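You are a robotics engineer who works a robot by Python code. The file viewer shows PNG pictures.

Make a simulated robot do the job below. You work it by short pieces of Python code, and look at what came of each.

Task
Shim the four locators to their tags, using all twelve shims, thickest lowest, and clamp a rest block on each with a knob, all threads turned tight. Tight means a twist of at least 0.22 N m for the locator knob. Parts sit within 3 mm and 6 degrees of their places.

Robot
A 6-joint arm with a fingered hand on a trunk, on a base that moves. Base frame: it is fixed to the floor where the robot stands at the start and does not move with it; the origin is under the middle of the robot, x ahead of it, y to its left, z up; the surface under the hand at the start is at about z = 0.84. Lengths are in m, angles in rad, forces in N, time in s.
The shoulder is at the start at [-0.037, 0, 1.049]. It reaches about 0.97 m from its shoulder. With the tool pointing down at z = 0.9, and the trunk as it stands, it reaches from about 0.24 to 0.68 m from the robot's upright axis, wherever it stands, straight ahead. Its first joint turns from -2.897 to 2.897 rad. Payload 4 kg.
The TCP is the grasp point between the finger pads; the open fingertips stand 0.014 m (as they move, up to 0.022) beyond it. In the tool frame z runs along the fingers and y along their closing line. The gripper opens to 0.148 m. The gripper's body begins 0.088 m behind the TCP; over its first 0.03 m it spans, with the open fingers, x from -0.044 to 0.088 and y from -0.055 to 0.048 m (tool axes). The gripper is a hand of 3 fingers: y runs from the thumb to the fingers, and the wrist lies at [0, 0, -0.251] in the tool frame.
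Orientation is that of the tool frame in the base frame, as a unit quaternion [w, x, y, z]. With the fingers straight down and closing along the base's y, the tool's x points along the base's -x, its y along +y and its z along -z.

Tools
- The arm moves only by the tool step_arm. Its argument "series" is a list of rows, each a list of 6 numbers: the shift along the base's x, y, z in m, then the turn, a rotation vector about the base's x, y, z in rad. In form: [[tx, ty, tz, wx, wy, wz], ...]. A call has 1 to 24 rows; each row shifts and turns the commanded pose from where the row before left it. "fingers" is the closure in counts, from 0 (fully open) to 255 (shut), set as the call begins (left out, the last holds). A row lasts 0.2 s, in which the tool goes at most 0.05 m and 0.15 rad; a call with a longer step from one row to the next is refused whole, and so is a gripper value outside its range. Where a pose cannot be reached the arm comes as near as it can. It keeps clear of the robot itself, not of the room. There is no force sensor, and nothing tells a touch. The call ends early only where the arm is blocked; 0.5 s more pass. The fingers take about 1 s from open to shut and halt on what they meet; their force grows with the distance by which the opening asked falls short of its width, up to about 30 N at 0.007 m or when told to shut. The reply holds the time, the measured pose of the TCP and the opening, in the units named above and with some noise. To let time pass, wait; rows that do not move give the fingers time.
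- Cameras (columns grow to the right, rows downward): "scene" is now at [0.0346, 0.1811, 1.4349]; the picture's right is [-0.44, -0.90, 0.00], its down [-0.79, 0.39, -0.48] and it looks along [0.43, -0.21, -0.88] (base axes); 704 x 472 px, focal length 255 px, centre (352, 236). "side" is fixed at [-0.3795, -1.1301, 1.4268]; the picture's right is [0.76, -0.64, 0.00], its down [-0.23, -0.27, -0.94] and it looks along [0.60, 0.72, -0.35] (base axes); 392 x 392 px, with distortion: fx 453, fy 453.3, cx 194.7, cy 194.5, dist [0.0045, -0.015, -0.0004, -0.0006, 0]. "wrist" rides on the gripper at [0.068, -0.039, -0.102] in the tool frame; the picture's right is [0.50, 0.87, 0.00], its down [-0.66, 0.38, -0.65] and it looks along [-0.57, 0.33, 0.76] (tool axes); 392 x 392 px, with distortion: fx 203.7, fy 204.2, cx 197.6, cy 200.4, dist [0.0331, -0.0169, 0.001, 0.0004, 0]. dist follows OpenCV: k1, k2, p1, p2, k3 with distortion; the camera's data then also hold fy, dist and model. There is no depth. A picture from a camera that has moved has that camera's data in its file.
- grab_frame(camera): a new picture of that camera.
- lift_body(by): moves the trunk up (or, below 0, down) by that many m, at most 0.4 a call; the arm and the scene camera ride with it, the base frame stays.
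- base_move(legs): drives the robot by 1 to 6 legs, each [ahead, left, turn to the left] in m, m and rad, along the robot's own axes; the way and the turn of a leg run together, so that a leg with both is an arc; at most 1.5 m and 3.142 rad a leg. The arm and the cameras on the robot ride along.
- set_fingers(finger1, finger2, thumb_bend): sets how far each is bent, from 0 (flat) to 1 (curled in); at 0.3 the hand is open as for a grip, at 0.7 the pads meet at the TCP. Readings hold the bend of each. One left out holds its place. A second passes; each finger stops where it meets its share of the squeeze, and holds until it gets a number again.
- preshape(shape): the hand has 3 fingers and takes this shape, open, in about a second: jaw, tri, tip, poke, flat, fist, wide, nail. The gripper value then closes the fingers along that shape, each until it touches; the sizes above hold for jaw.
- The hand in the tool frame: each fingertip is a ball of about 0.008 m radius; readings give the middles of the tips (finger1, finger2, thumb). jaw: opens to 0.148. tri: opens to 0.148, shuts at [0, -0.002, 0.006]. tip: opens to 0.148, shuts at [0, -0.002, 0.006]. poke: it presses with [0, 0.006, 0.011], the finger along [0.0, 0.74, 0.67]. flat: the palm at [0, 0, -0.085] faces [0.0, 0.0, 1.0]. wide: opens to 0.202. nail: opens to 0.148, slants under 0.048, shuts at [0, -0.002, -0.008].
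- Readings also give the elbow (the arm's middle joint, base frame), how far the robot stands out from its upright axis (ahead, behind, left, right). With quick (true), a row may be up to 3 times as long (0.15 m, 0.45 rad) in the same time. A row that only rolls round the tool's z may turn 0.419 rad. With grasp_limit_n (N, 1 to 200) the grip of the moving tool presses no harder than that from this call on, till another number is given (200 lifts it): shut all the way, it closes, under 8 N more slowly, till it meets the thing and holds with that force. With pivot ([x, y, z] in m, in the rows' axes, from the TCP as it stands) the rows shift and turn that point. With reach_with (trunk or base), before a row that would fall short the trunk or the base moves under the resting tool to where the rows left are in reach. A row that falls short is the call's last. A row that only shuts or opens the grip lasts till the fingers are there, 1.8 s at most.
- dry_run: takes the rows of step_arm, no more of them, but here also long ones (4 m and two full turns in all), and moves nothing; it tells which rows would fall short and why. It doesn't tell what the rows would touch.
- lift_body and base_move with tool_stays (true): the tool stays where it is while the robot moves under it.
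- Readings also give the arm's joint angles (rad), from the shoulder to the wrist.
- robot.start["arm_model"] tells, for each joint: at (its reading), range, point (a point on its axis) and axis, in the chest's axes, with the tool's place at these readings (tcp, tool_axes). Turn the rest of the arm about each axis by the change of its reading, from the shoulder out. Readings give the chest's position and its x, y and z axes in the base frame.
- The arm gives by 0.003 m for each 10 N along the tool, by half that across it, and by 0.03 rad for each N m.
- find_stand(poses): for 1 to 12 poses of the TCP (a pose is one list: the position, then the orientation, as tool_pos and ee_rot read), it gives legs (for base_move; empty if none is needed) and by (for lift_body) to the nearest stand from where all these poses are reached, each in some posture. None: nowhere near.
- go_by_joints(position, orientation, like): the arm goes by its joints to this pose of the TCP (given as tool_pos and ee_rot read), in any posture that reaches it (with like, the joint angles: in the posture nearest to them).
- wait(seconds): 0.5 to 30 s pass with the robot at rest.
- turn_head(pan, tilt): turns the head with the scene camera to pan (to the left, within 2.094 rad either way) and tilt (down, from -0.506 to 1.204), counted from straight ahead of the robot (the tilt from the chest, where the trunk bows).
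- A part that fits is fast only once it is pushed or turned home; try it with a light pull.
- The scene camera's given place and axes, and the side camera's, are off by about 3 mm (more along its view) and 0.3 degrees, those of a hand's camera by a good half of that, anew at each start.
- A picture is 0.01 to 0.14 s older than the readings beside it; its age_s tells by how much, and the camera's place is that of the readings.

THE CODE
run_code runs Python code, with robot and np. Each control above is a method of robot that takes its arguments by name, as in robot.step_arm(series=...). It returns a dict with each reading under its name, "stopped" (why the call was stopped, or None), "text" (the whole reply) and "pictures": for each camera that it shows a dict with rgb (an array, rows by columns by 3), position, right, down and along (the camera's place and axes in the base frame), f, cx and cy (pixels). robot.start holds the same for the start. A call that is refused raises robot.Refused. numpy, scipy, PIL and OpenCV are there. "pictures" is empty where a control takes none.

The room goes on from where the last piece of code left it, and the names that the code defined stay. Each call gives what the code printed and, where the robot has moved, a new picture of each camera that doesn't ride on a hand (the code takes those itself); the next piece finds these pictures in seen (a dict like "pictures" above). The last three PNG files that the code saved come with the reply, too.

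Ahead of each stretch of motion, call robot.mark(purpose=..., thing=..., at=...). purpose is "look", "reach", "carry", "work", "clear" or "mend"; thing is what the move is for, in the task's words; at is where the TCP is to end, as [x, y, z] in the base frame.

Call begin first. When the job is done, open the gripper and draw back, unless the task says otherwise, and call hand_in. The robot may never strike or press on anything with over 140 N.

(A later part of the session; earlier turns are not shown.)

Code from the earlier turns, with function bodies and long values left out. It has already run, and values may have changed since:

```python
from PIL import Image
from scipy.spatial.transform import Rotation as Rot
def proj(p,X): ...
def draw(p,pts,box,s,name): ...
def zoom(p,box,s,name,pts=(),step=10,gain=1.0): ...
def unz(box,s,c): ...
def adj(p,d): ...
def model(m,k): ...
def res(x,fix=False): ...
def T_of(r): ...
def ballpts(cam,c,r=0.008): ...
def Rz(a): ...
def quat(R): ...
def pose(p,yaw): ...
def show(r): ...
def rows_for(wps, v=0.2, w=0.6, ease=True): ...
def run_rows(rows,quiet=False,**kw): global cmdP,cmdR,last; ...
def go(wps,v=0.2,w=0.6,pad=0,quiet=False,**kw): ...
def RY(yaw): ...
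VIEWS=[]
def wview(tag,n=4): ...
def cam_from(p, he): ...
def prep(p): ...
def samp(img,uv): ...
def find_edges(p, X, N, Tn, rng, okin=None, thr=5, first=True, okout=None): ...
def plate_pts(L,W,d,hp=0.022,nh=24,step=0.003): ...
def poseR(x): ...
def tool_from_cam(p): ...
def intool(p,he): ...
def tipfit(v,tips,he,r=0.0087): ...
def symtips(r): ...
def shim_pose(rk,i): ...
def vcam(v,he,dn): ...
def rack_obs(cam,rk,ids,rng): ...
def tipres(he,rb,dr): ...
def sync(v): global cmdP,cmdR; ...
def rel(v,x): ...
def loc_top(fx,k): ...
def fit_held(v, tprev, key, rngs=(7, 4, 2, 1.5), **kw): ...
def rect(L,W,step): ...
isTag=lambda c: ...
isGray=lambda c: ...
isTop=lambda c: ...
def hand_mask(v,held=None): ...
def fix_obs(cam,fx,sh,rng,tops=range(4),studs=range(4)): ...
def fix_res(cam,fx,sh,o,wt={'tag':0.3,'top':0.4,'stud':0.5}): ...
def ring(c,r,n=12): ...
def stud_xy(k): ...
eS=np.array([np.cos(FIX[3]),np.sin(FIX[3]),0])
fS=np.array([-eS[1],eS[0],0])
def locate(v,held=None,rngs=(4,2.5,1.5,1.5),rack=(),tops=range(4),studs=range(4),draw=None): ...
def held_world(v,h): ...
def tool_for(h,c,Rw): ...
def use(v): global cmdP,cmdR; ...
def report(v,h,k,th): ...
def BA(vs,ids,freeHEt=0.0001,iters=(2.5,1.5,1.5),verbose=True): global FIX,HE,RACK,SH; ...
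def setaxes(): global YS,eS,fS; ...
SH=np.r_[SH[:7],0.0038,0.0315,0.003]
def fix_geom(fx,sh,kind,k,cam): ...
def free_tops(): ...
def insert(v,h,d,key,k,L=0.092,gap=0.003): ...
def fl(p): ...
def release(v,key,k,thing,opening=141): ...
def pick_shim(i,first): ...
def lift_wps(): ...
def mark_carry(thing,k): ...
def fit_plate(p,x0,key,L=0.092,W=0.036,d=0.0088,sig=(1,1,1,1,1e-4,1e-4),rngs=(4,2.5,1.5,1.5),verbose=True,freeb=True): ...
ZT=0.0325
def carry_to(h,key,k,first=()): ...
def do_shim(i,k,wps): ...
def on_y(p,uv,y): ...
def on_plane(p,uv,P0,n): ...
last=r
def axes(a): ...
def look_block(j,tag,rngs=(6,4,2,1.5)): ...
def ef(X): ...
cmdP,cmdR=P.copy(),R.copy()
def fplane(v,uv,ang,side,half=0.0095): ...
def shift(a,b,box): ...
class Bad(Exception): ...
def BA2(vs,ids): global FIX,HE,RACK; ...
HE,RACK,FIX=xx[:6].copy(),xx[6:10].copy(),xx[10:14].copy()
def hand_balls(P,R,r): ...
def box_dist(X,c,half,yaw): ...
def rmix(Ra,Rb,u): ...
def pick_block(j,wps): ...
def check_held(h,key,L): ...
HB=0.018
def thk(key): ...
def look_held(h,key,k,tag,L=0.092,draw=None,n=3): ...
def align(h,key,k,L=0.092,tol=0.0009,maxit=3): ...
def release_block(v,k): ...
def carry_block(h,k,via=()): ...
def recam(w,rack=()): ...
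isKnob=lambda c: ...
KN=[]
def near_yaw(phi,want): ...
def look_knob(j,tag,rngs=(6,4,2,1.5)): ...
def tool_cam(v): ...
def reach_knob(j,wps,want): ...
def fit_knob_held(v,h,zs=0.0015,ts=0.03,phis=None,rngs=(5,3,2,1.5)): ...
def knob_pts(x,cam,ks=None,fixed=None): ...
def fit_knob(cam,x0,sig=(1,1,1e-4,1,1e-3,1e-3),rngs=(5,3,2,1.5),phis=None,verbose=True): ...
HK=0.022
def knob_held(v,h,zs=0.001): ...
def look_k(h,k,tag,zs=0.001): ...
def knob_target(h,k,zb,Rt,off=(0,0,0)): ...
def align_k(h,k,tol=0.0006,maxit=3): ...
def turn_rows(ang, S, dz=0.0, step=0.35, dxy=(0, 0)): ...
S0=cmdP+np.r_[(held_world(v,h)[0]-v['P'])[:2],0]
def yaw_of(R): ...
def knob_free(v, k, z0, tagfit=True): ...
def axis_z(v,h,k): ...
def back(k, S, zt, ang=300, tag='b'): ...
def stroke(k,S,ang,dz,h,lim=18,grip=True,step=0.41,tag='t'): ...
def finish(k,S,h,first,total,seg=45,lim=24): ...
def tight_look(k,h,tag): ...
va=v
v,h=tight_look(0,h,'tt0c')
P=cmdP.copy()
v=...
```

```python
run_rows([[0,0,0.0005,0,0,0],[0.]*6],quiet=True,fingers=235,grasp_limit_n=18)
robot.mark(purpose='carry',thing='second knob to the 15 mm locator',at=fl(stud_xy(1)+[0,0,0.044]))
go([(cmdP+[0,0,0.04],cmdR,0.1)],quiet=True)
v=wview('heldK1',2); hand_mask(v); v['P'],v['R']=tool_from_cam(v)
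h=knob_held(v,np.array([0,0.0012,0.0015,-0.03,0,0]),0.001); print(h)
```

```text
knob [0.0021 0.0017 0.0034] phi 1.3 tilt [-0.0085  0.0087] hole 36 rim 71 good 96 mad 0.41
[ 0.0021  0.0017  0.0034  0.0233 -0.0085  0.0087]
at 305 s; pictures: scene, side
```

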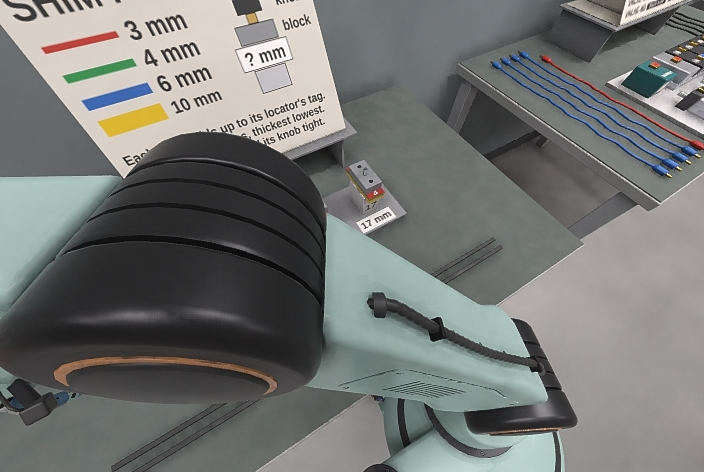

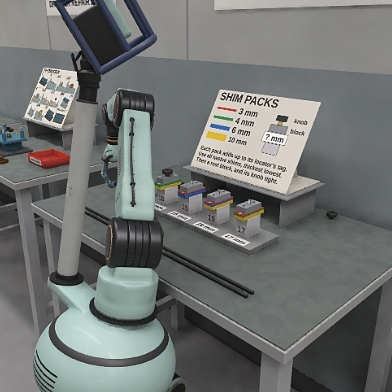

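```python
zoom(v,(120,100,280,250),6,'w.png',v['pp'])
q=intool(v,HE)
def sim_cam(P,R):
    c=dict(q); c['position']=P+R@q['position']
    for a in ('right','down','along'): c[a]=R@q[a]
    return c
hand_mask(v,(h,0.036,HK))
for k in (1,2,3):
  for yaw in (0.07,0.6,1.0,1.4,1.6,1.7,1.8,1.9,2.0):
    Rt=RY(yaw); P=knob_target(h,k,ZT+0.002,Rt); c=sim_cam(P,Rt); out=[]
    for kk in range(4):
        X,N,Tn=fix_geom(FIX,SH,'tag',kk,c); uv=proj(c,X); ok=(uv>4).all(1)&(uv<387).all(1)&((X-c['position'])@c['along']>0.02)
        iu=np.clip(uv.round().astype(int),0,391); ok&=~v['mask'][iu[:,1],iu[:,0]]; out.append(int(ok.sum()))
    print(k,yaw,out)
print(last['fingertips'],last['bend'])
```

```text
1 0.07 [78, 78, 21, 17]
1 0.6 [19, 78, 5, 6]
1 1.0 [22, 76, 15, 6]
1 1.4 [8, 57, 34, 9]
1 1.6 [10, 50, 49, 11]
1 1.7 [18, 48, 59, 14]
1 1.8 [25, 45, 72, 15]
1 1.9 [22, 43, 78, 5]
1 2.0 [19, 39, 78, 0]
2 0.07 [61, 78, 78, 21]
2 0.6 [0, 19, 78, 5]
2 1.0 [78, 22, 76, 15]
2 1.4 [1, 8, 57, 34]
2 1.6 [70, 10, 50, 49]
2 1.7 [78, 18, 48, 59]
2 1.8 [59, 25, 45, 72]
2 1.9 [30, 22, 43, 78]
2 2.0 [5, 19, 39, 78]
3 0.07 [0, 61, 78, 78]
3 0.6 [0, 0, 19, 78]
3 1.0 [78, 78, 22, 76]
3 1.4 [39, 1, 8, 57]
3 1.6 [78, 70, 10, 50]
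3 1.7 [41, 78, 18, 48]
3 1.8 [0, 59, 25, 45]
3 1.9 [0, 30, 22, 43]
3 2.0 [0, 5, 19, 39]
[[0.0187, 0.0106, 0.0063], [-0.0205, 0.0118, 0.0058], [-0.0004, -0.0207, 0.005]] [0.63, 0.62, 0.62]
at 305 s; pictures: w.png
```

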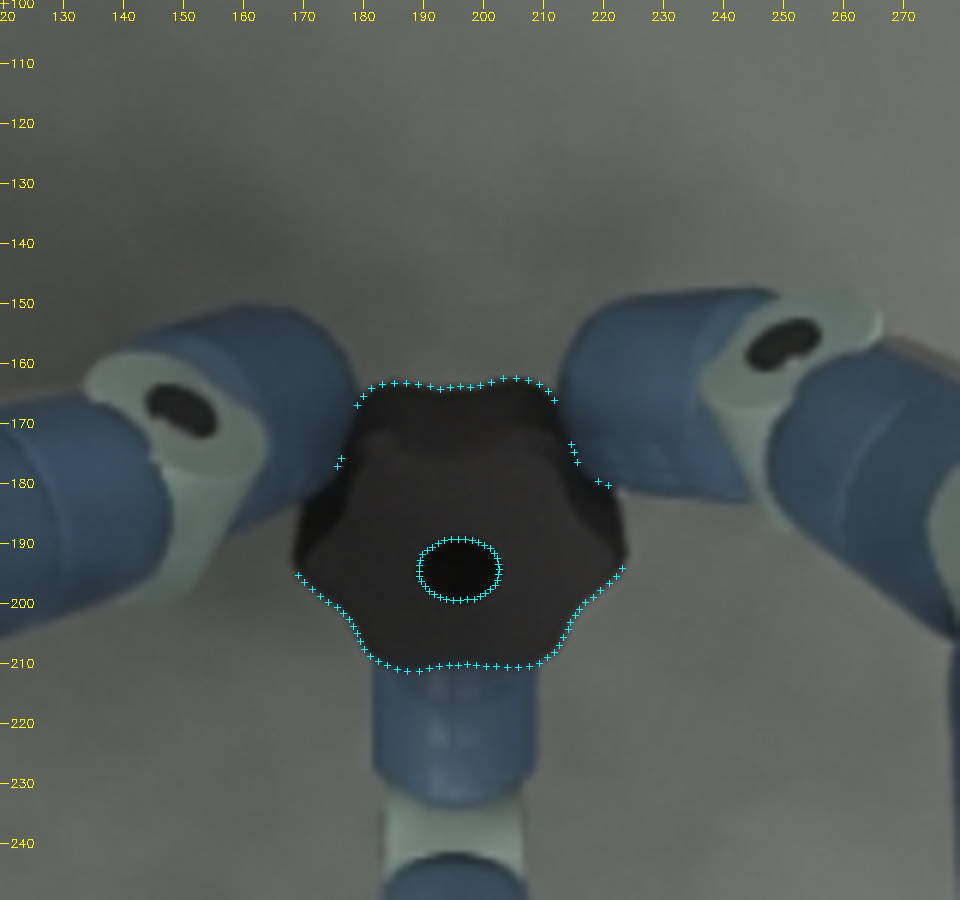

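```python
v=wview('heldK1b',6); hand_mask(v); v['P'],v['R']=tool_from_cam(v)
def debias(v,h,b=0.00095):
    o=tool_cam(v)['position']; u=(o-h[:3])/np.linalg.norm(o-h[:3]); h=h.copy(); h[:3]+=u*b; return h
hh,pp,nh=fit_knob_held(v,h,zs=0.01,ts=0.03); print(debias(v,hh))
for tag in ('hov0b','on0','on0b','on0c','on0d'):
    w=[x for x in VIEWS if x['tag']==tag][-1]
    h0,_,_=fit_knob_held(w,w['h'],zs=0.01,ts=0.03); h1=debias(w,h0); c,Rw=held_world(w,h1)
    print(tag,h1*1000,(c-stud_xy(0))*1000)
print([robot.grab_frame(camera='wrist').get('fingertips') for _ in range(2)])
```

```text
knob [0.002  0.0016 0.0036] phi 1.4 tilt [-0.0103  0.0106] hole 36 rim 71 good 96 mad 0.37
[ 0.0015  0.0013  0.0043  0.024  -0.0103  0.0106]
knob [-0.0001  0.0012  0.002 ] phi -3.1 tilt [0.0058 0.0005] hole 36 rim 68 good 96 mad 0.33
hov0b [ -0.6131   0.8685   2.7105 -54.3689   5.7735   0.533 ] [-0.3827 -0.0236 57.1062]
knob [-0.0003  0.0011  0.0021] phi -1.9 tilt [-0.0075 -0.005 ] hole 36 rim 69 good 99 mad 0.39
on0 [ -0.7675   0.8555   2.8991 -33.7076  -7.4774  -4.9681] [-0.3246 -0.043  51.9231]
knob [-0.0003  0.001   0.0021] phi -2.2 tilt [-0.006  -0.0061] hole 36 rim 69 good 97 mad 0.37
on0b [ -0.8039   0.7496   2.8889 -38.2185  -5.9698  -6.1219] [-0.4618  0.1585 48.5564]
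knob [0.0004 0.0014 0.0023] phi -2.6 tilt [0.0064 0.0023] hole 36 rim 69 good 92 mad 0.44
on0c [ -0.1548   1.1095   3.054  -45.157    6.3513   2.3081] [ 0.2596  0.1209 45.2134]
knob [0.0001 0.0013 0.0032] phi -3.7 tilt [-0.0009 -0.0004] hole 36 rim 69 good 88 mad 0.50
on0d [ -0.3788   1.0145   3.9408 -64.2382  -0.8871  -0.438 ] [-0.0099 -0.0986 45.3356]
[None, None]
at 305 s; pictures: none, as the robot has not moved
```

```python
def look_k2(hraw,k,tag,zs=0.003):
    v=wview(tag,3); hand_mask(v); hraw=knob_held(v,hraw,zs); hd=debias(v,hraw)
    locate(v,(hd,0.036,HK),tops=[],studs=[])
    if sum(int(o[2].sum()) for o in v['F'])<25 or np.abs(v['dn'][:3]).max()>0.005: zoom(v,(0,0,392,330),3,'bad.png'); raise Bad('fixture not found')
    c,Rw=held_world(v,hd); d=c-Rw[:,2]*HK-stud_xy(k); tilt=np.array([-Rw[1,2],Rw[0,2]])
    print('  hub vs stud mm: e %.2f f %.2f; over block %.1f; tilt'%(d@eS*1000,d@fS*1000,(d[2]-HB)*1000),tilt,'q7',last['joint angles'][6])
    v['h']=hraw; v['hd']=hd; v['d']=d; return v,hraw,hd,d,tilt
def align_k2(hraw,k,tol=0.0006,maxit=3):
    v,hraw,hd,d,tilt=look_k2(hraw,k,'hovK')
    for it in range(maxit):
        lat=np.hypot(d[0],d[1])
        if lat>0.009 or np.abs(tilt).max()>0.12: raise Bad('offset too large')
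        if lat<tol and d[2]<ZT+0.007 and np.hypot(*tilt)<0.03: break
        use(v); Rt=cmdR if np.hypot(*tilt)<0.02 else Rot.from_rotvec([-tilt[0],-tilt[1],0]).as_matrix()@cmdR
        keep=min(0.25,0.0005/max(lat,1e-6))
        go([(knob_target(hd,k,ZT+0.002,Rt,(d[0]*keep,d[1]*keep,0)),Rt,0.03)],pad=1,quiet=True)
        if last['stopped']: raise Bad('stopped')
        v,hraw,hd,d,tilt=look_k2(hraw,k,'hovK')
    return v,hraw,hd,d,tilt
h=hh; hd=debias(v,h)
Rt=RY(1.85); T=knob_target(hd,1,ZT+0.006,Rt)
rows=rows_for([(np.array([0.42,0.20,0.975]),RY(0.42),0.2),(np.array([0.445,0.11,1.015]),RY(0.9),0.2),(np.array([0.49,-0.02,1.018]),RY(1.55),0.2),(T+[0,0,0.014],Rt,0.14),(T,Rt,0.06)],w=0.72)
print(len(rows),robot.dry_run(series=rows)['text'][:200])
run_rows(rows+[[0.]*6])
if last['stopped']: raise Bad('stopped')
v,h,hd,d,tilt=look_k2(h,1,'hovK1')
zoom(v,(0,0,392,330),3,'w.png',np.concatenate([o[3] for o in v['F']]+[v['pp']]),step=20)
```

```text
14 every row is in reach
fingertips at the last pose, as now bent (base frame): [[0.503, -0.086, 0.983], [0.49, -0.048, 0.983], [0.528, -0.059, 0.984]]
t 308.1 p [ 0.5088 -0.0651  0.9895] rv [0.     0.0023 1.843 ] w 0.0295 stop None | err [ 1.2042 -1.0344 -0.9898] 
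   tips [[0.0185, 0.0102, 0.0065], [-0.0205, 0.0118, 0.0058], [0.0001, -0.0197, 0.0051]] q [-0.658, 0.002, 0.0, 1.703, -0.14, 1.269, -2.728]
knob [0.0022 0.0022 0.0037] phi 0.8 tilt [-0.0223 -0.0044] hole 36 rim 68 good 90 mad 0.29
locate dn [-0.329   0.3416 -0.0601  0.2306  0.0428  0.2793] [('tag', 0, 8), ('tag', 1, 29), ('tag', 2, 33)] mad 0.29
  hub vs stud mm: e 0.51 f -0.37; over block 20.6; tilt [ 0.0064 -0.021 ] q7 -2.728
at 308 s; pictures: scene, side, w.png
```

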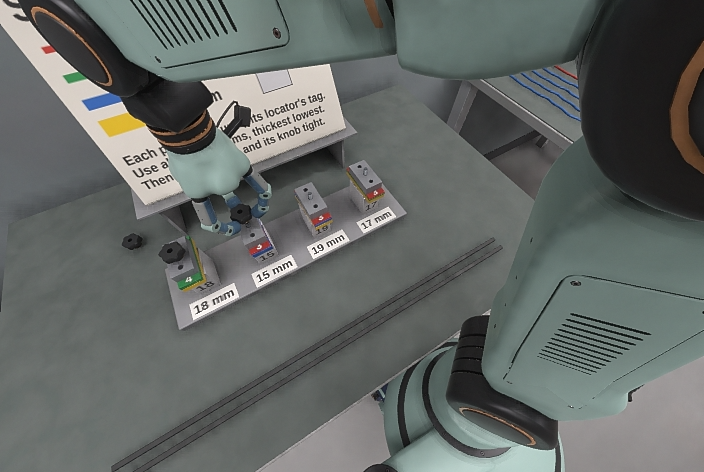

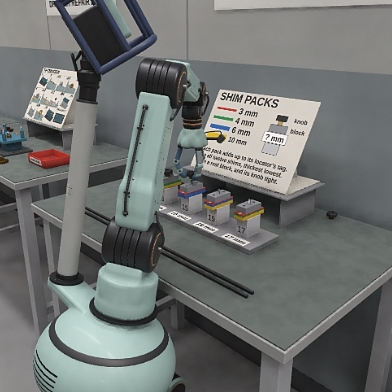

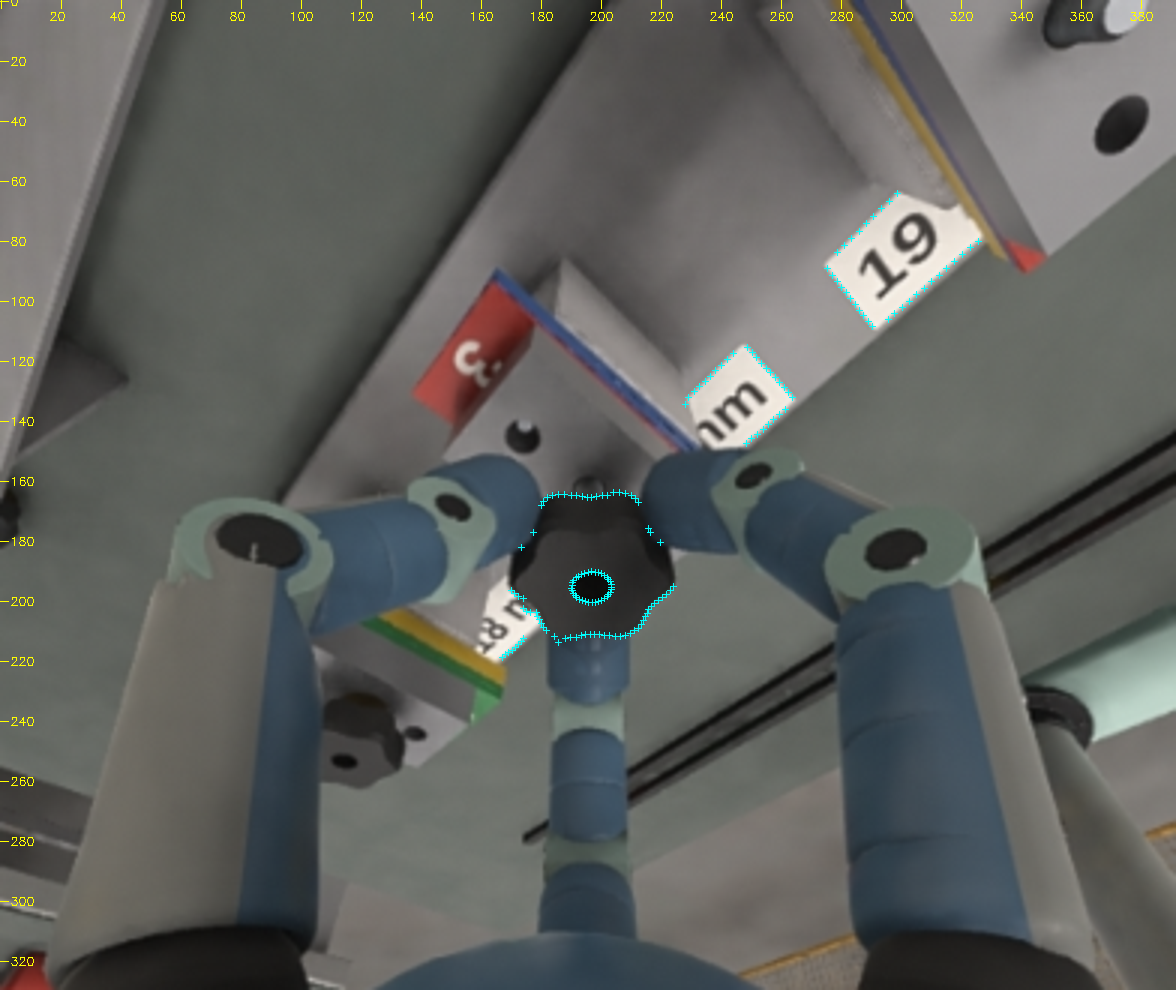

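```python
def put_on(k,v,h,hd,d):
    use(v)
    off=(d[0]*0.25,d[1]*0.25,0)
    go([(knob_target(hd,k,ZT+0.001,cmdR,off),cmdR,0.03),(knob_target(hd,k,ZT-0.004,cmdR,off),cmdR,0.02)],pad=1,quiet=True)
    if last['stopped']: raise Bad('stopped')
    v,h2,hd2,d2,tilt=look_k2(h,k,'onK')
    print('  P-cmd',(v['P']-cmdP)*1000)
    if d2[2]>ZT-0.002 or np.abs(tilt).max()>0.06: zoom(v,(120,70,280,240),6,'bad.png',v['pp']); raise Bad('did not enter')
    use(v)
    go([(cmdP+[0,0,(HB+0.0053-0.0015)-d2[2]],cmdR,0.02)],pad=1,quiet=True)
    v,h2,hd2,d2,tilt=look_k2(h2,k,'onK2'); print('  P-cmd',(v['P']-cmdP)*1000,'axis z %.2f'%(axis_z(v,h2,k)[0]*1000))
    return v,h2,hd2,d2
v,h,hd,d=put_on(1,v,h,hd,d)
print(last["joints allow a turn about the tool's z of"])
```

```text
true-cmd [ 1.0335 -0.6968 -0.0286] [-0.0041 -0.0009 -0.0053]
knob [0.0022 0.0021 0.0039] phi 1.1 tilt [-0.0187  0.0017] hole 36 rim 68 good 80 mad 0.37
locate dn [ 0.3976 -1.2622 -0.0817 -0.0028 -0.0867  0.0708] [('tag', 0, 13), ('tag', 1, 28), ('tag', 2, 33)] mad 0.17
  hub vs stud mm: e -0.42 f -0.01; over block 9.5; tilt [ 0.0001 -0.0197] q7 -2.723
  P-cmd [-0.6282  0.1989 -1.1895]
  true-cmd [-0.6282  0.1989 -1.1895] [ 0.0005 -0.0003 -0.0001]
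knob [0.0022 0.0019 0.004 ] phi 0.6 tilt [-0.0039 -0.004 ] hole 36 rim 70 good 78 mad 0.50
locate dn [-0.8102  0.261  -0.9294  0.1573  0.015   0.1164] [('tag', 0, 11), ('tag', 1, 26), ('tag', 2, 33)] mad 0.20
  hub vs stud mm: e 0.18 f 0.25; over block 5.6; tilt [ 0.0019 -0.0062] q7 -2.724
  P-cmd [0.6307 0.1926 1.7395] axis z 45.81
[5.585, -0.175]
at 310 s; pictures: scene, side
```

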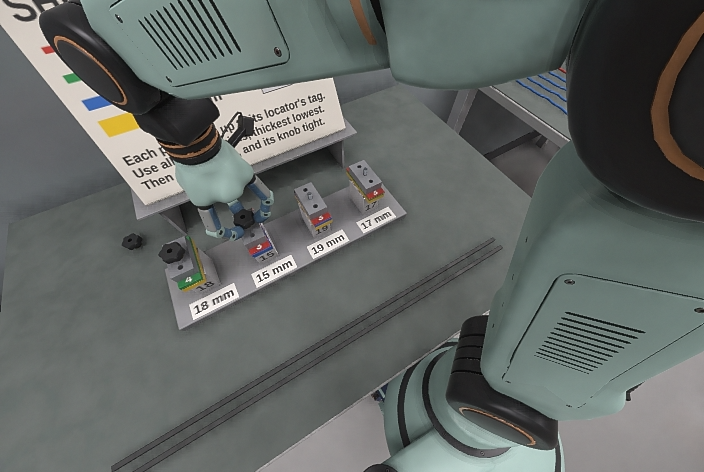

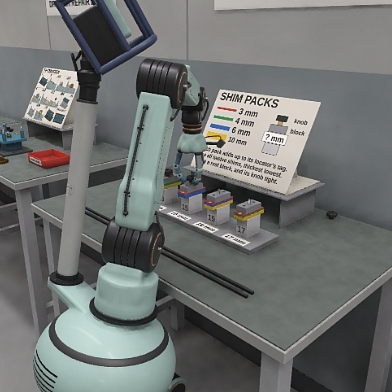

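```python
def back2(k,S,zt,ang,tag='b'):
    yaw=yaw_of(cmdR)+np.radians(ang)
    want=S[:2]-(Rz(yaw)@np.array([-0.0003,0.001,0]))[:2]; nat=S[:2]+(Rz(np.radians(ang))@(cmdP-S))[:2]
    rows=[[0.]*6]+turn_rows(np.radians(ang),S,dz=zt-cmdP[2],step=0.41,dxy=want-nat)
    run_rows(rows+[[0.]*6],quiet=True,fingers=174)
    if last['stopped']: raise Bad('stopped')
    v=wview(tag,3); h=knob_free(v,k,zt+0.001)
    locate(v,(h,0.036,HK),tops=[],studs=[])
    c,Rw=held_world(v,h); z,m=axis_z(v,h,k); v['h']=h
    print('  free knob vs stud',(c-stud_xy(k))*1000,'axis z %.2f miss %.2f'%(z*1000,m*1000),'P-cmd',(v['P']-cmdP)*1000,'q7',last['joint angles'][6])
    if np.linalg.norm(h[:2]-[0,0.001])>0.004: raise Bad('off centre')
    return v,h,z
def room_cw(): return np.degrees(2.88-last['joint angles'][6])
S1=cmdP+np.r_[(stud_xy(1)-v['P'])[:2],0]
robot.mark(purpose='work',thing='screw the knob down on the 15 mm locator',at=fl(cmdP+[0,0,-0.003]))
tot=0; z0=0.0456
a=min(320,room_cw()); v,h=stroke(1,S1,a,-0.0008,h,grip=False); tot+=a
for i in range(2):
    zk=FIX[2]+z0-tot/360*0.00125
    v,h,z=back2(1,S1,zk-0.0012,315); print('expected z %.2f'%((zk-FIX[2])*1000))
    a=min(318,room_cw()); v,h=stroke(1,S1,a,-0.0018,h); tot+=a
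print(tot)
zoom(v,(120,70,280,240),6,'w.png',v['pp'])
```

```text
knob [0.0013 0.0017 0.0048] phi 5.6 tilt [ 0.0008 -0.0045] hole 36 rim 73 good 89 mad 0.37
  after stroke: lag phi 5.6 yaw-cmd -0.0038 P-cmd [0.8734 0.1986 1.9591] q7 2.866 w 0.0305 [0.63, 0.62, 0.62]
knob [0.0005 0.0007 0.0001] phi -10.9 tilt [-0.0013  0.0003] hole 36 rim 72 good 96 mad 0.38
locate dn [-0.1647 -0.2348 -1.18   -0.0593  0.0372  2.471 ] [('tag', 0, 12), ('tag', 1, 26), ('tag', 2, 33)] mad 0.18
  free knob vs stud [-0.3218  0.9224 43.5992] axis z 44.78 miss 0.37 P-cmd [0.1968 0.2617 0.2517] q7 -2.644
expected z 44.49
knob [-0.0004  0.0006  0.0015] phi -11.6 tilt [-0.0052  0.0017] hole 36 rim 66 good 87 mad 0.37
  after stroke: lag phi -11.6 yaw-cmd -0.0034 P-cmd [-0.1772  0.669   2.0642] q7 2.901 w 0.031 [0.63, 0.63, 0.62]
knob [ 0.0003  0.0003 -0.0011] phi 33.3 tilt [-0.0001  0.0014] hole 36 rim 69 good 83 mad 0.46
locate dn [ 0.178  -0.3439 -0.2708 -0.0567 -0.107   2.359 ] [('tag', 0, 9), ('tag', 1, 26), ('tag', 2, 33)] mad 0.19
  free knob vs stud [-0.4361  0.7443 42.2886] axis z 43.42 miss 0.13 P-cmd [-0.3695  0.2747  1.1816] q7 -2.613
expected z 43.39
knob [-0.0006  0.0006  0.0005] phi -22.5 tilt [-0.0083  0.0053] hole 36 rim 63 good 82 mad 0.39
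  after stroke: lag phi -22.5 yaw-cmd -0.0001 P-cmd [-0.0156 -0.4999  0.5564] q7 2.887 w 0.0287 [0.62, 0.63, 0.62]
951.227602895628
at 330 s; pictures: scene, side, w.png
```

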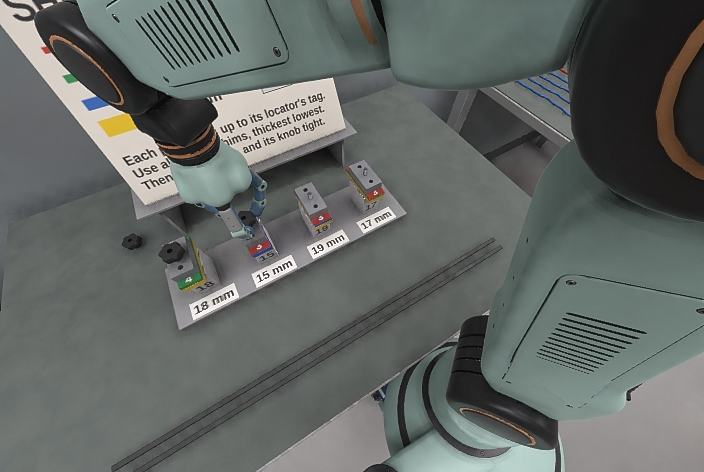

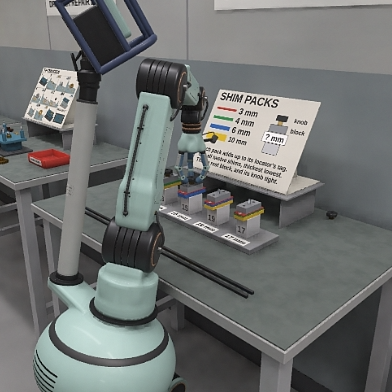

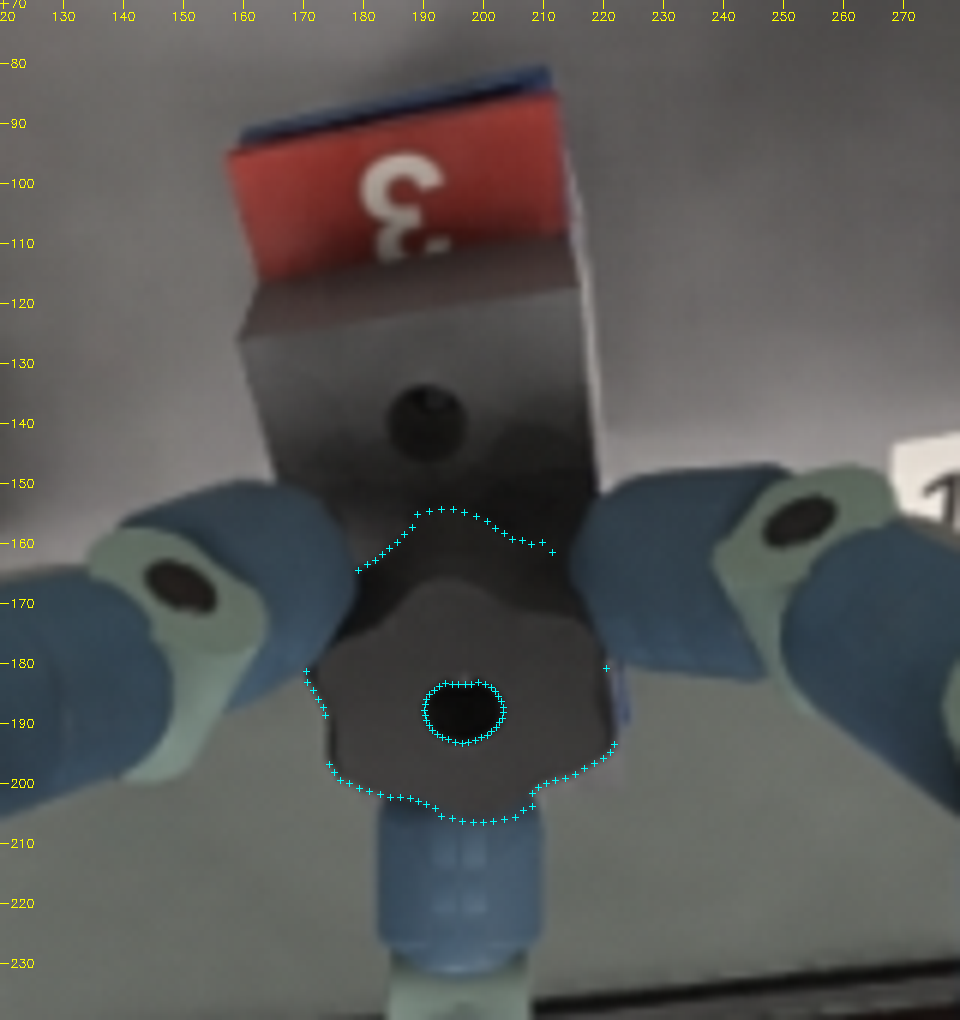

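```python
zk=FIX[2]+z0-tot/360*0.00125
v,h,z=back2(1,S1,zk-0.0016,318); print('expected z %.2f'%((zk-FIX[2])*1000))
a=min(318,room_cw()); v,h=stroke(1,S1,a,-0.0016,h); tot+=a
def back_angle(h,want=-3,maxb=None):
    maxb=np.degrees(last['joint angles'][6]+2.84) if maxb is None else maxb
    b=(np.degrees(h[3])-want)%60
    return b+60*np.floor((maxb-b)/60)
b=back_angle(h,want=-6); print(tot,b)
zk=FIX[2]+z0-tot/360*0.00125
v,h,z=back2(1,S1,zk-0.002,b); print('expected z %.2f'%((zk-FIX[2])*1000),'room',room_cw())
```

```text
knob [-0.0007  0.0002 -0.0012] phi 19.7 tilt [-0.0001  0.0012] hole 36 rim 68 good 87 mad 0.39
locate dn [ 0.0224 -0.9014 -0.7766 -0.1019 -0.0477 -0.112 ] [('tag', 0, 10), ('tag', 1, 24), ('tag', 2, 33)] mad 0.12
  free knob vs stud [-0.103   0.4583 41.2156] axis z 41.76 miss 0.24 P-cmd [-0.2906  0.8628  1.6906] q7 -2.669
expected z 42.30
knob [-0.0008  0.0009  0.0004] phi 20.2 tilt [0.0031 0.0078] hole 36 rim 61 good 83 mad 0.44
  after stroke: lag phi 20.2 yaw-cmd -0.0021 P-cmd [-0.0706  1.8205  1.5787] q7 2.889 w 0.029 [0.62, 0.63, 0.62]
1269.1618834137219 326.1945387820679
knob [ 0.0004  0.0009 -0.0011] phi -7.0 tilt [-0.0003  0.0004] hole 36 rim 73 good 88 mad 0.39
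locate dn [-0.2543 -0.0709  0.0732 -0.0284  0.0803  0.0664] [('tag', 0, 24), ('tag', 1, 18), ('tag', 2, 34)] mad 0.18
  free knob vs stud [-0.8056  0.5589 39.5167] axis z 40.81 miss 0.08 P-cmd [0.0101 0.0361 1.3825] q7 -2.812
expected z 41.19 room 326.12757698846457
at 342 s; pictures: scene, side
```

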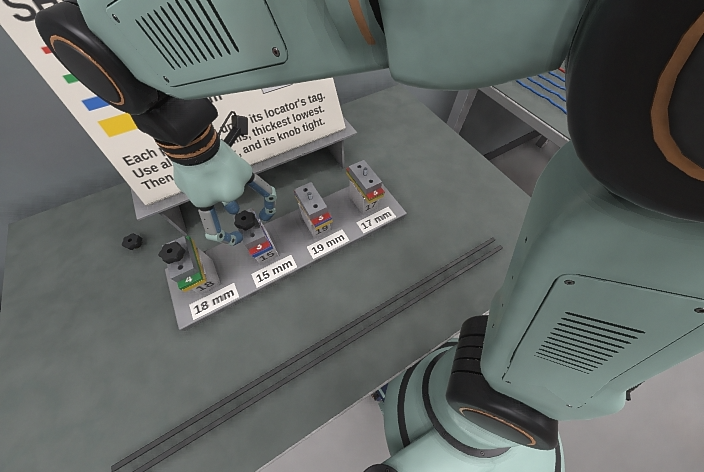

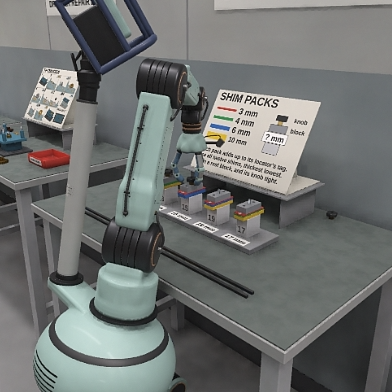

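```python
wrp=lambda a:(a+np.pi)%(2*np.pi)-np.pi
def twist_look(h,tag):
    v=wview(tag,4); hand_mask(v); v['P'],v['R']=tool_from_cam(v)
    hh,pp,nh=fit_knob_held(v,h,zs=0.003,ts=0.01,phis=h[3]+np.radians([0,-15,15,30]),rngs=(6,4,2,1.5)); v['pp']=pp
    hh[3]=(hh[3]+np.pi/6)%(np.pi/3)-np.pi/6; v['h']=hh; e=wrp(yaw_of(v['R'])-yaw_of(cmdR)); v['e']=e
    print('   lag %.1f world phi %.1f yaw-cmd %.4f q7 %.3f'%(np.degrees(hh[3]),np.degrees(yaw_of(v['R'])+hh[3])%60,e,last['joint angles'][6]))
    return v,hh,e
def tighten(k,S,h,first,grip=True):
    ph0=h[3]; done=first
    run_rows(([[0,0,-0.0007,0,0,0]] if grip else [])+turn_rows(-np.radians(first),S,dz=-first/360*0.00125,step=0.35)+[[0.]*6],quiet=True,fingers=255,grasp_limit_n=40)
    v,h,e=twist_look(h,'tw')
    while not last['stopped'] and room_cw()>4:
        lag=np.degrees(h[3]-ph0)%60; lag=lag-60 if lag>52 else lag
        if e>0.011 or lag>27: break
        a=min(30 if (e<0.002 and lag<5) else 18,room_cw())
        run_rows(turn_rows(-np.radians(a),S,dz=-a/360*0.00125,step=0.18)+[[0.]*6],quiet=True); done+=a
        v,h,e=twist_look(h,'tw')
    print('turned',done); return v,h,e,done
v,h,e,done=tighten(1,S1,h,180)
zoom(v,(120,70,280,240),6,'w.png',v['pp'])
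```

```text
knob [0.0001 0.0016 0.0017] phi -8.8 tilt [-0.0048  0.0003] hole 36 rim 66 good 92 mad 0.37
   lag -8.8 world phi 41.5 yaw-cmd -0.0075 q7 0.344
knob [-0.0001  0.0014  0.0015] phi -7.6 tilt [-0.0072 -0.0095] hole 35 rim 67 good 82 mad 0.45
   lag -7.6 world phi 13.1 yaw-cmd 0.0004 q7 0.860
knob [-0.0003  0.0014  0.0016] phi -5.5 tilt [-0.0011 -0.0071] hole 36 rim 67 good 83 mad 0.47
   lag -5.5 world phi 45.5 yaw-cmd 0.0054 q7 1.379
knob [-0.001   0.0013  0.0014] phi -2.2 tilt [-0.0016  0.0008] hole 36 rim 63 good 78 mad 0.45
   lag -2.2 world phi 31.0 yaw-cmd 0.0091 q7 1.688
knob [-0.0018  0.0014  0.0016] phi 0.2 tilt [-0.0055  0.0009] hole 36 rim 62 good 72 mad 0.50
   lag 0.2 world phi 15.6 yaw-cmd 0.0113 q7 2.002
turned 276
at 349 s; pictures: scene, side, w.png
```

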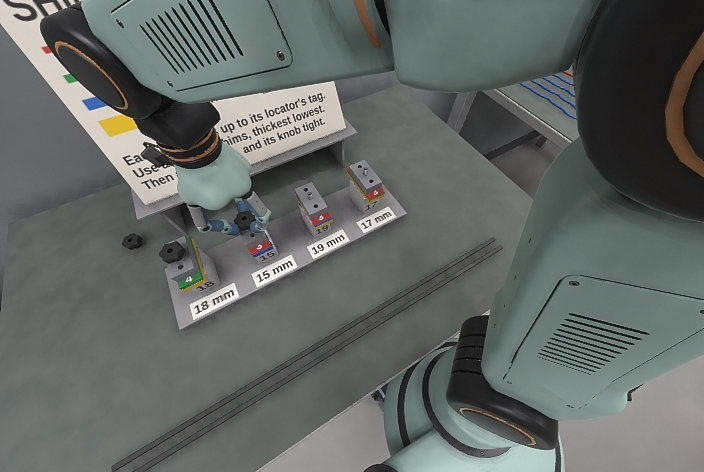

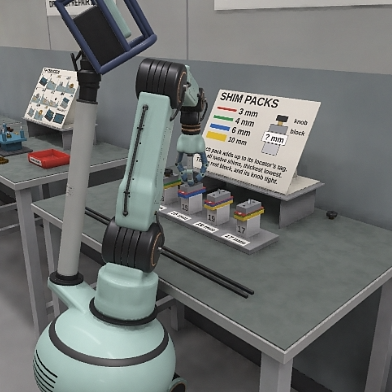

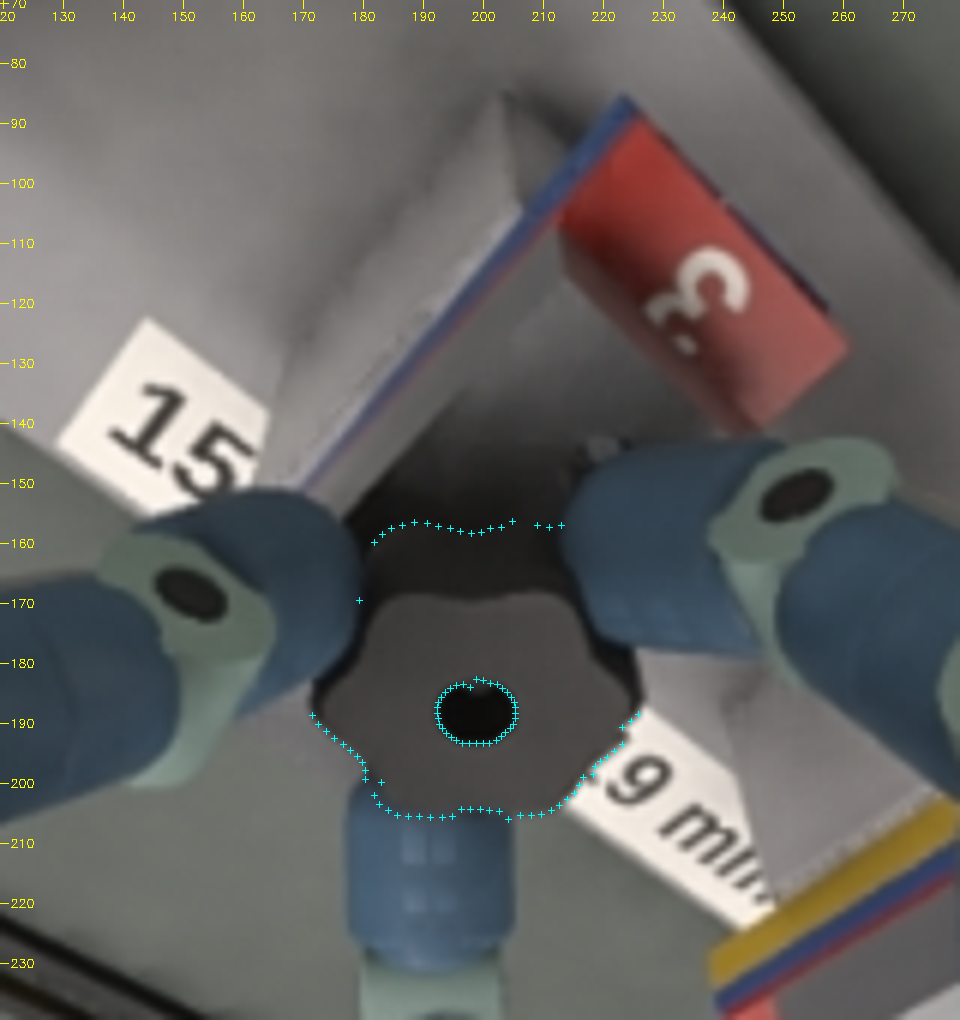

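```python
robot.mark(purpose='clear',thing='knob on the 15 mm locator',at=fl(cmdP))
e0=e
run_rows([[0.]*6],quiet=True,fingers=158)
v,h,e=twist_look(h,'rel1'); print('spring back',e0-e,'-> N m',(e0-e)/0.03)
locate(v,(h,0.036,HK),tops=[],studs=[]); print('axis z',axis_z(v,h,1))
print(yaw_of(cmdR),last['joint angles'])
for yaw in (-1.35,-0.303,0.744):
    rows=rows_for([(cmdP+[0,0,0.035],cmdR),(np.array([0.53,0.05,1.02]),RY(-1.9)),(np.array([0.60,0.17,1.0]),RY((yaw-1.9)/2)),(np.r_[KN[2][:2],0.93],RY(yaw)),(KN[2][:3],RY(yaw))],v=0.24,w=2)
    print(yaw,robot.dry_run(series=rows)['text'][:400])
```

```text
knob [-0.0015  0.0005  0.0004] phi 2.3 tilt [ 0.0013 -0.0019] hole 36 rim 73 good 100 mad 0.38
   lag 2.3 world phi 17.0 yaw-cmd -0.0004 q7 2.012
spring back 0.011713025362738883 -> N m 0.39043417875796277
locate dn [-0.0035 -1.1976 -1.2434  0.0479 -0.0249  1.6137] [('tag', 0, 34), ('tag', 1, 16), ('tag', 2, 27)] mad 0.19
axis z (np.float64(0.04035554726310209), np.float64(4.484574524492725e-05))
-2.8847482462409024 [-0.661, 0.005, 0.0, 1.749, -0.141, 1.218, 2.012]
-1.35 would fall short: row 7, 8, 9, 10 (row 7: the arm is stretched; short by 0.013 m and 0.035 rad; the last pose is in reach with the trunk moved by 0.05 m; with reach_with the robot looks for a place from which the rows are in reach)
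fingertips at the last pose, as now bent (base frame): [[0.659, 0.217, 0.857], [0.673, 0.156, 0.857], [0.613, 0.174, 0.857]]
-0.303 would fall short: row 7, 8, 9 (row 7: the arm is stretched; short by 0.014 m and 0.122 rad; another posture of the arm reaches the last pose; with reach_with the robot looks for a place from which the rows are in reach)
fingertips at the last pose, as now bent (base frame): [[0.623, 0.209, 0.857], [0.683, 0.19, 0.857], [0.637, 0.148, 0.857]]
0.744 would fall short: row 7, 8, 9, 10, 11 (row 7: the arm is stretched; short by 0.006 m and 0.052 rad; another posture of the arm reaches the last pose; with reach_with the robot looks for a place from which the rows are in reach)
fingertips at the last pose, as now bent (base frame): [[0.613, 0.174, 0.857], [0.659, 0.216, 0.857], [0.673, 0.156, 0.857]]
at 351 s; pictures: scene, side
```

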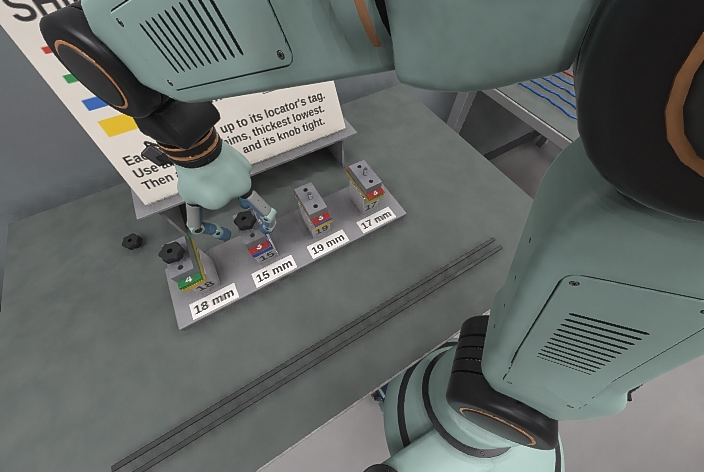

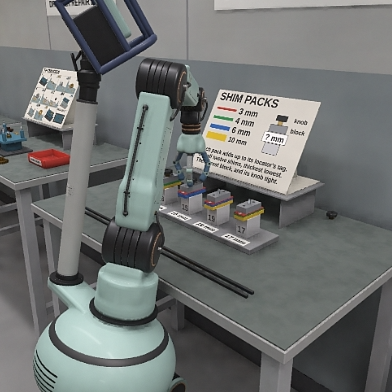

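```python
robot.mark(purpose='work',thing='tighten the knob on the 15 mm locator',at=fl(cmdP))
run_rows([[0.]*6]+turn_rows(-np.radians(26),S1,dz=-0.0002,step=0.16)+[[0.]*6],quiet=True,fingers=255,grasp_limit_n=40)
v,h,e0=twist_look(h,'tw1b'); zoom(v,(120,70,280,240),6,'w.png',v['pp'])
robot.mark(purpose='clear',thing='knob on the 15 mm locator',at=fl(cmdP))
run_rows([[0.]*6],quiet=True,fingers=158)
v,h,e=twist_look(h,'rel1'); print('spring back',e0-e,'-> N m',(e0-e)/0.03)
print(yaw_of(cmdR),last['joint angles'],last['trunk travel left (down, up)'],last['stands out'],last['robot x, y, heading'])
```

```text
knob [-0.0031 -0.      0.0018] phi -32.5 tilt [-0.      0.0036] hole 36 rim 59 good 82 mad 0.48
   lag 27.5 world phi 16.9 yaw-cmd 0.0124 q7 2.452
knob [-0.0012 -0.0005  0.0003] phi 27.9 tilt [0.0003 0.0078] hole 36 rim 67 good 90 mad 0.37
   lag 27.9 world phi 16.9 yaw-cmd 0.0050 q7 2.457
spring back 0.00738859034319983 -> N m 0.24628634477332767
2.9446514554201584 [-0.66, 0.005, 0.0, 1.749, -0.14, 1.218, 2.457] [-0.101, 0.216] [0.443, 0.317, 0.351, 0.26] [0.1624, -0.3009, 0.002]
at 356 s; pictures: scene, side, w.png
```

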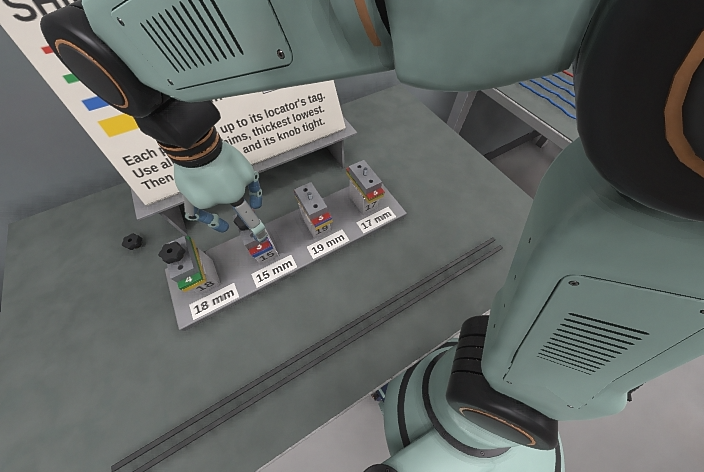

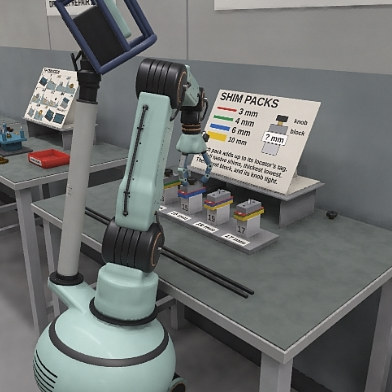

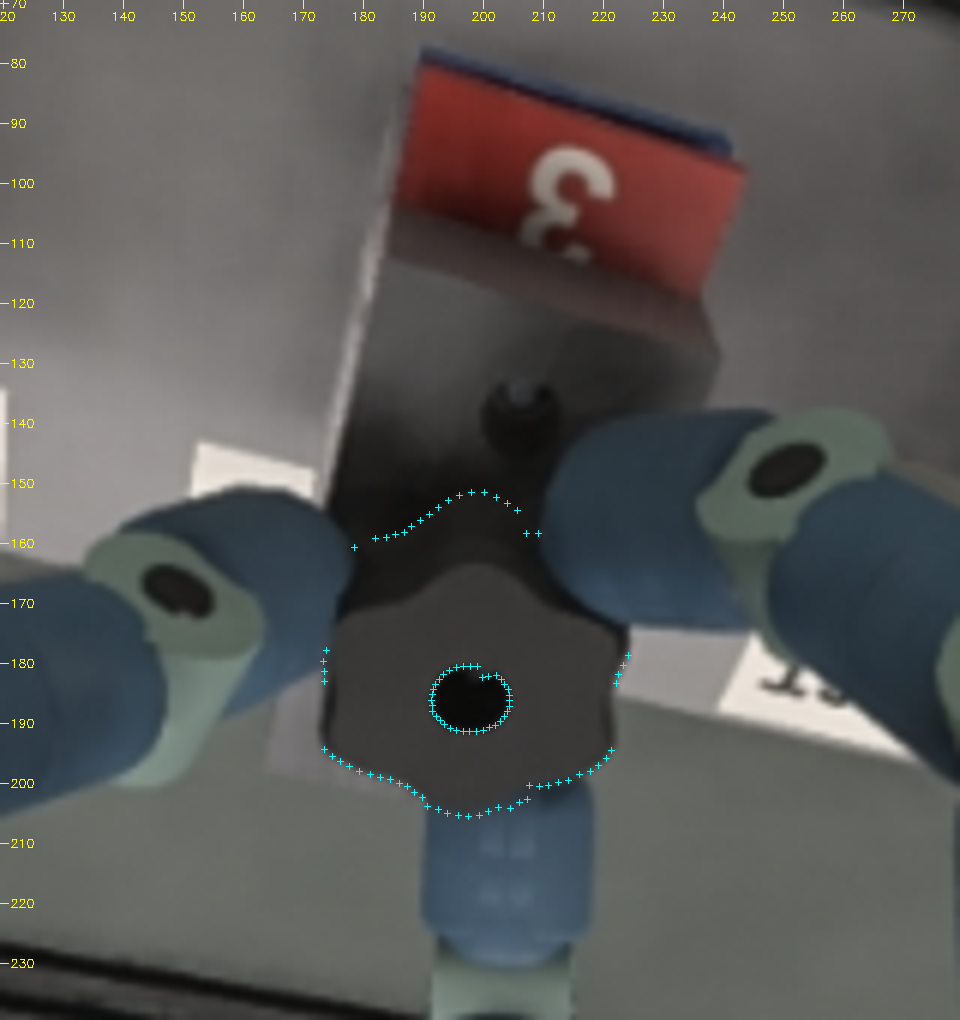

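```python
i0=max(i for i,x in enumerate(VIEWS) if x['tag']=='hov0b')
for x in VIEWS[i0:]:
    P,R=tool_from_cam(x); e=wrp(yaw_of(R)-yaw_of(x['cmd'][1]))
    ys=[np.arctan2(c[1][0][1],c[1][0][0]) for c in x['cams']]
    print(x['tag'],'yaw %.3f e %.4f sd %.4f'%(yaw_of(R),e,np.std(np.unwrap(ys))), 'dP',np.round((P-x['cmd'][0])*1000,1), 'tilt',np.round(Rot.from_matrix(R@x['cmd'][1].T).as_rotvec()[:2],4))
```

```text
hov0b yaw 0.065 e -0.0004 sd 0.0000 dP [-1.1  0.2 -0.1] tilt [0.0012 0.0007]
on0 yaw 0.065 e -0.0009 sd 0.0000 dP [-0.6 -0.1  0.7] tilt [ 0.0017 -0.    ]
on0b yaw 0.065 e -0.0007 sd 0.0000 dP [-0.1  0.9  1.3] tilt [-0.0006 -0.0011]
on0c yaw 0.066 e 0.0002 sd 0.0000 dP [-0.8 -0.3  0.4] tilt [-0.0002  0.    ]
on0d yaw 0.065 e -0.0003 sd 0.0000 dP [-0.6  0.   1.8] tilt [ 0.0015 -0.0016]
t0a yaw 2.750 e 0.0010 sd 0.0000 dP [-1.5 -0.3  2.9] tilt [0.0021 0.0049]
b0a yaw 1.686 e 0.0021 sd 0.0000 dP [0.7 0.6 0.8] tilt [0.0016 0.0035]
t0b yaw 2.727 e -0.0042 sd 0.0000 dP [-0.8 -0.2  1.4] tilt [0.0027 0.0004]
b0b yaw 1.686 e 0.0022 sd 0.0000 dP [-0.9  1.8  0.3] tilt [ 0.0005 -0.0055]
t0c yaw 2.764 e -0.0023 sd 0.0000 dP [-1.8  1.8  0.1] tilt [0.0063 0.004 ]
b0c yaw 1.682 e -0.0018 sd 0.0000 dP [-0.9 -0.2  0.1] tilt [0.0026 0.0002]
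t0d yaw -1.462 e -0.0047 sd 0.0000 dP [-1.9  1.2  1.4] tilt [-0.0067 -0.0012]
t0d yaw -2.162 e -0.0067 sd 0.0000 dP [-0.1  0.4  0.6] tilt [-0.0048  0.0021]
t0d yaw -2.858 e -0.0042 sd 0.0000 dP [0.1 0.  1.4] tilt [-0.0032  0.0074]
t0d yaw 2.726 e -0.0049 sd 0.0000 dP [-0.2  0.5  0.4] tilt [0.0049 0.006 ]
b0d yaw 1.617 e 0.0030 sd 0.0000 dP [-0.9  0.2  1.2] tilt [ 0.0072 -0.0035]
fin yaw 0.828 e -0.0004 sd 0.0000 dP [ 0.1  1.  -0.7] tilt [ 0.0005 -0.0029]
fin yaw 0.036 e -0.0072 sd 0.0000 dP [0.9 0.1 0.4] tilt [-0.0063 -0.004 ]
fin yaw -0.741 e 0.0008 sd 0.0000 dP [-1.  -0.4  0.8] tilt [-0.0005 -0.0069]
fin yaw -1.533 e -0.0054 sd 0.0000 dP [-1.7  1.   0.9] tilt [-0.0056  0.0023]
fin yaw -2.315 e -0.0021 sd 0.0000 dP [-1.2 -0.7  1.2] tilt [-0.0037  0.0052]
fin yaw -3.104 e -0.0057 sd 0.0000 dP [-2.  -0.  -0.9] tilt [-0.0016  0.0091]
fin yaw 2.742 e -0.0069 sd 0.0000 dP [-1.2  0.6  0.2] tilt [-0.001   0.0037]
b0e yaw 1.647 e -0.0019 sd 0.0000 dP [-0.5  1.   1.2] tilt [ 0.0014 -0.0007]
fin yaw 0.856 e -0.0073 sd 0.0000 dP [-0.5  1.2 -1.1] tilt [ 0.0012 -0.0028]
fin yaw 0.081 e 0.0026 sd 0.0000 dP [ 1.9 -0.3  0.3] tilt [-0.0042 -0.0084]
fin yaw -0.700 e 0.0070 sd 0.0000 dP [-0.9 -0.2 -0.8] tilt [-0.0081 -0.0006]
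tt0a yaw -0.700 e 0.0070 sd 0.0000 dP [-0.9 -0.2 -0.8] tilt [-0.0081 -0.0006]
tt0b yaw -0.952 e 0.0169 sd 0.0000 dP [-0.3  0.9  0.4] tilt [-0.0071 -0.0024]
tt0c yaw -0.968 e 0.0012 sd 0.0000 dP [-0.8  2.3 -0.1] tilt [-0.0063 -0.0001]
hovK1 yaw 0.063 e -0.0027 sd 0.0000 dP [-0.   1.6  1.7] tilt [0.0016 0.0045]
atK1 yaw 0.081 e 0.0050 sd 0.0000 dP [-0.2 -0.8 -0.9] tilt [-0.001  -0.0039]
heldK1 yaw 0.078 e -0.0034 sd 0.0000 dP [-0.5  0.  -0.7] tilt [0.0006 0.0016]
heldK1b yaw 0.078 e -0.0034 sd 0.0000 dP [-0.5  0.  -0.7] tilt [0.0006 0.0016]
hovK1 yaw 1.844 e -0.0056 sd 0.0000 dP [ 1.4 -1.   0. ] tilt [-0.0044 -0.001 ]
onK yaw 1.844 e -0.0002 sd 0.0000 dP [-1.   1.5 -1.1] tilt [ 0.0005 -0.0003]
onK2 yaw 1.844 e -0.0002 sd 0.0000 dP [ 1.4 -0.1  2.7] tilt [ 0.0005 -0.0023]
t yaw 2.539 e -0.0038 sd 0.0000 dP [0.9 0.2 2. ] tilt [ 0.0019 -0.0002]
b yaw 1.765 e 0.0081 sd 0.0000 dP [0.5 0.6 1.4] tilt [-0.002   0.0065]
t yaw 2.513 e -0.0034 sd 0.0000 dP [-0.2  0.7  2.1] tilt [-0.0019 -0.0005]
b yaw 1.735 e 0.0037 sd 0.0000 dP [-0.4  0.7  1.5] tilt [0.0032 0.0029]
t yaw 2.521 e -0.0001 sd 0.0000 dP [-0.  -0.5  0.6] tilt [0.0016 0.0042]
b yaw 1.794 e 0.0061 sd 0.0000 dP [-0.3  1.8  2.5] tilt [-0.0003  0.0072]
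t yaw 2.520 e -0.0021 sd 0.0000 dP [-0.1  1.8  1.6] tilt [-0.0008  0.0048]
b yaw 1.936 e 0.0034 sd 0.0000 dP [0.3 0.1 1.3] tilt [-0.0002  0.0016]
tw yaw -1.217 e -0.0075 sd 0.0000 dP [0.2 0.1 1.8] tilt [-0.0019 -0.0034]
tw yaw -1.732 e 0.0004 sd 0.0000 dP [ 0.6  0.7 -0.5] tilt [-0.002  -0.0024]
tw yaw -2.251 e 0.0054 sd 0.0000 dP [-0.4 -0.   1.3] tilt [-0.0028  0.0001]
tw yaw -2.561 e 0.0091 sd 0.0000 dP [0.5 0.8 1.5] tilt [-0.0002  0.002 ]
tw yaw -2.873 e 0.0113 sd 0.0000 dP [-0.2  0.9  1.3] tilt [0.0021 0.0018]
rel1 yaw -2.885 e -0.0004 sd 0.0000 dP [-0.9  0.3  2.9] tilt [0.0011 0.0018]
tw1b yaw 2.957 e 0.0124 sd 0.0000 dP [-3.3  0.5  0.5] tilt [0.0031 0.0027]
rel1 yaw 2.950 e 0.0050 sd 0.0000 dP [-1.9 -1.8  2.4] tilt [0.0042 0.0044]
at 356 s; pictures: none, as the robot has not moved
```

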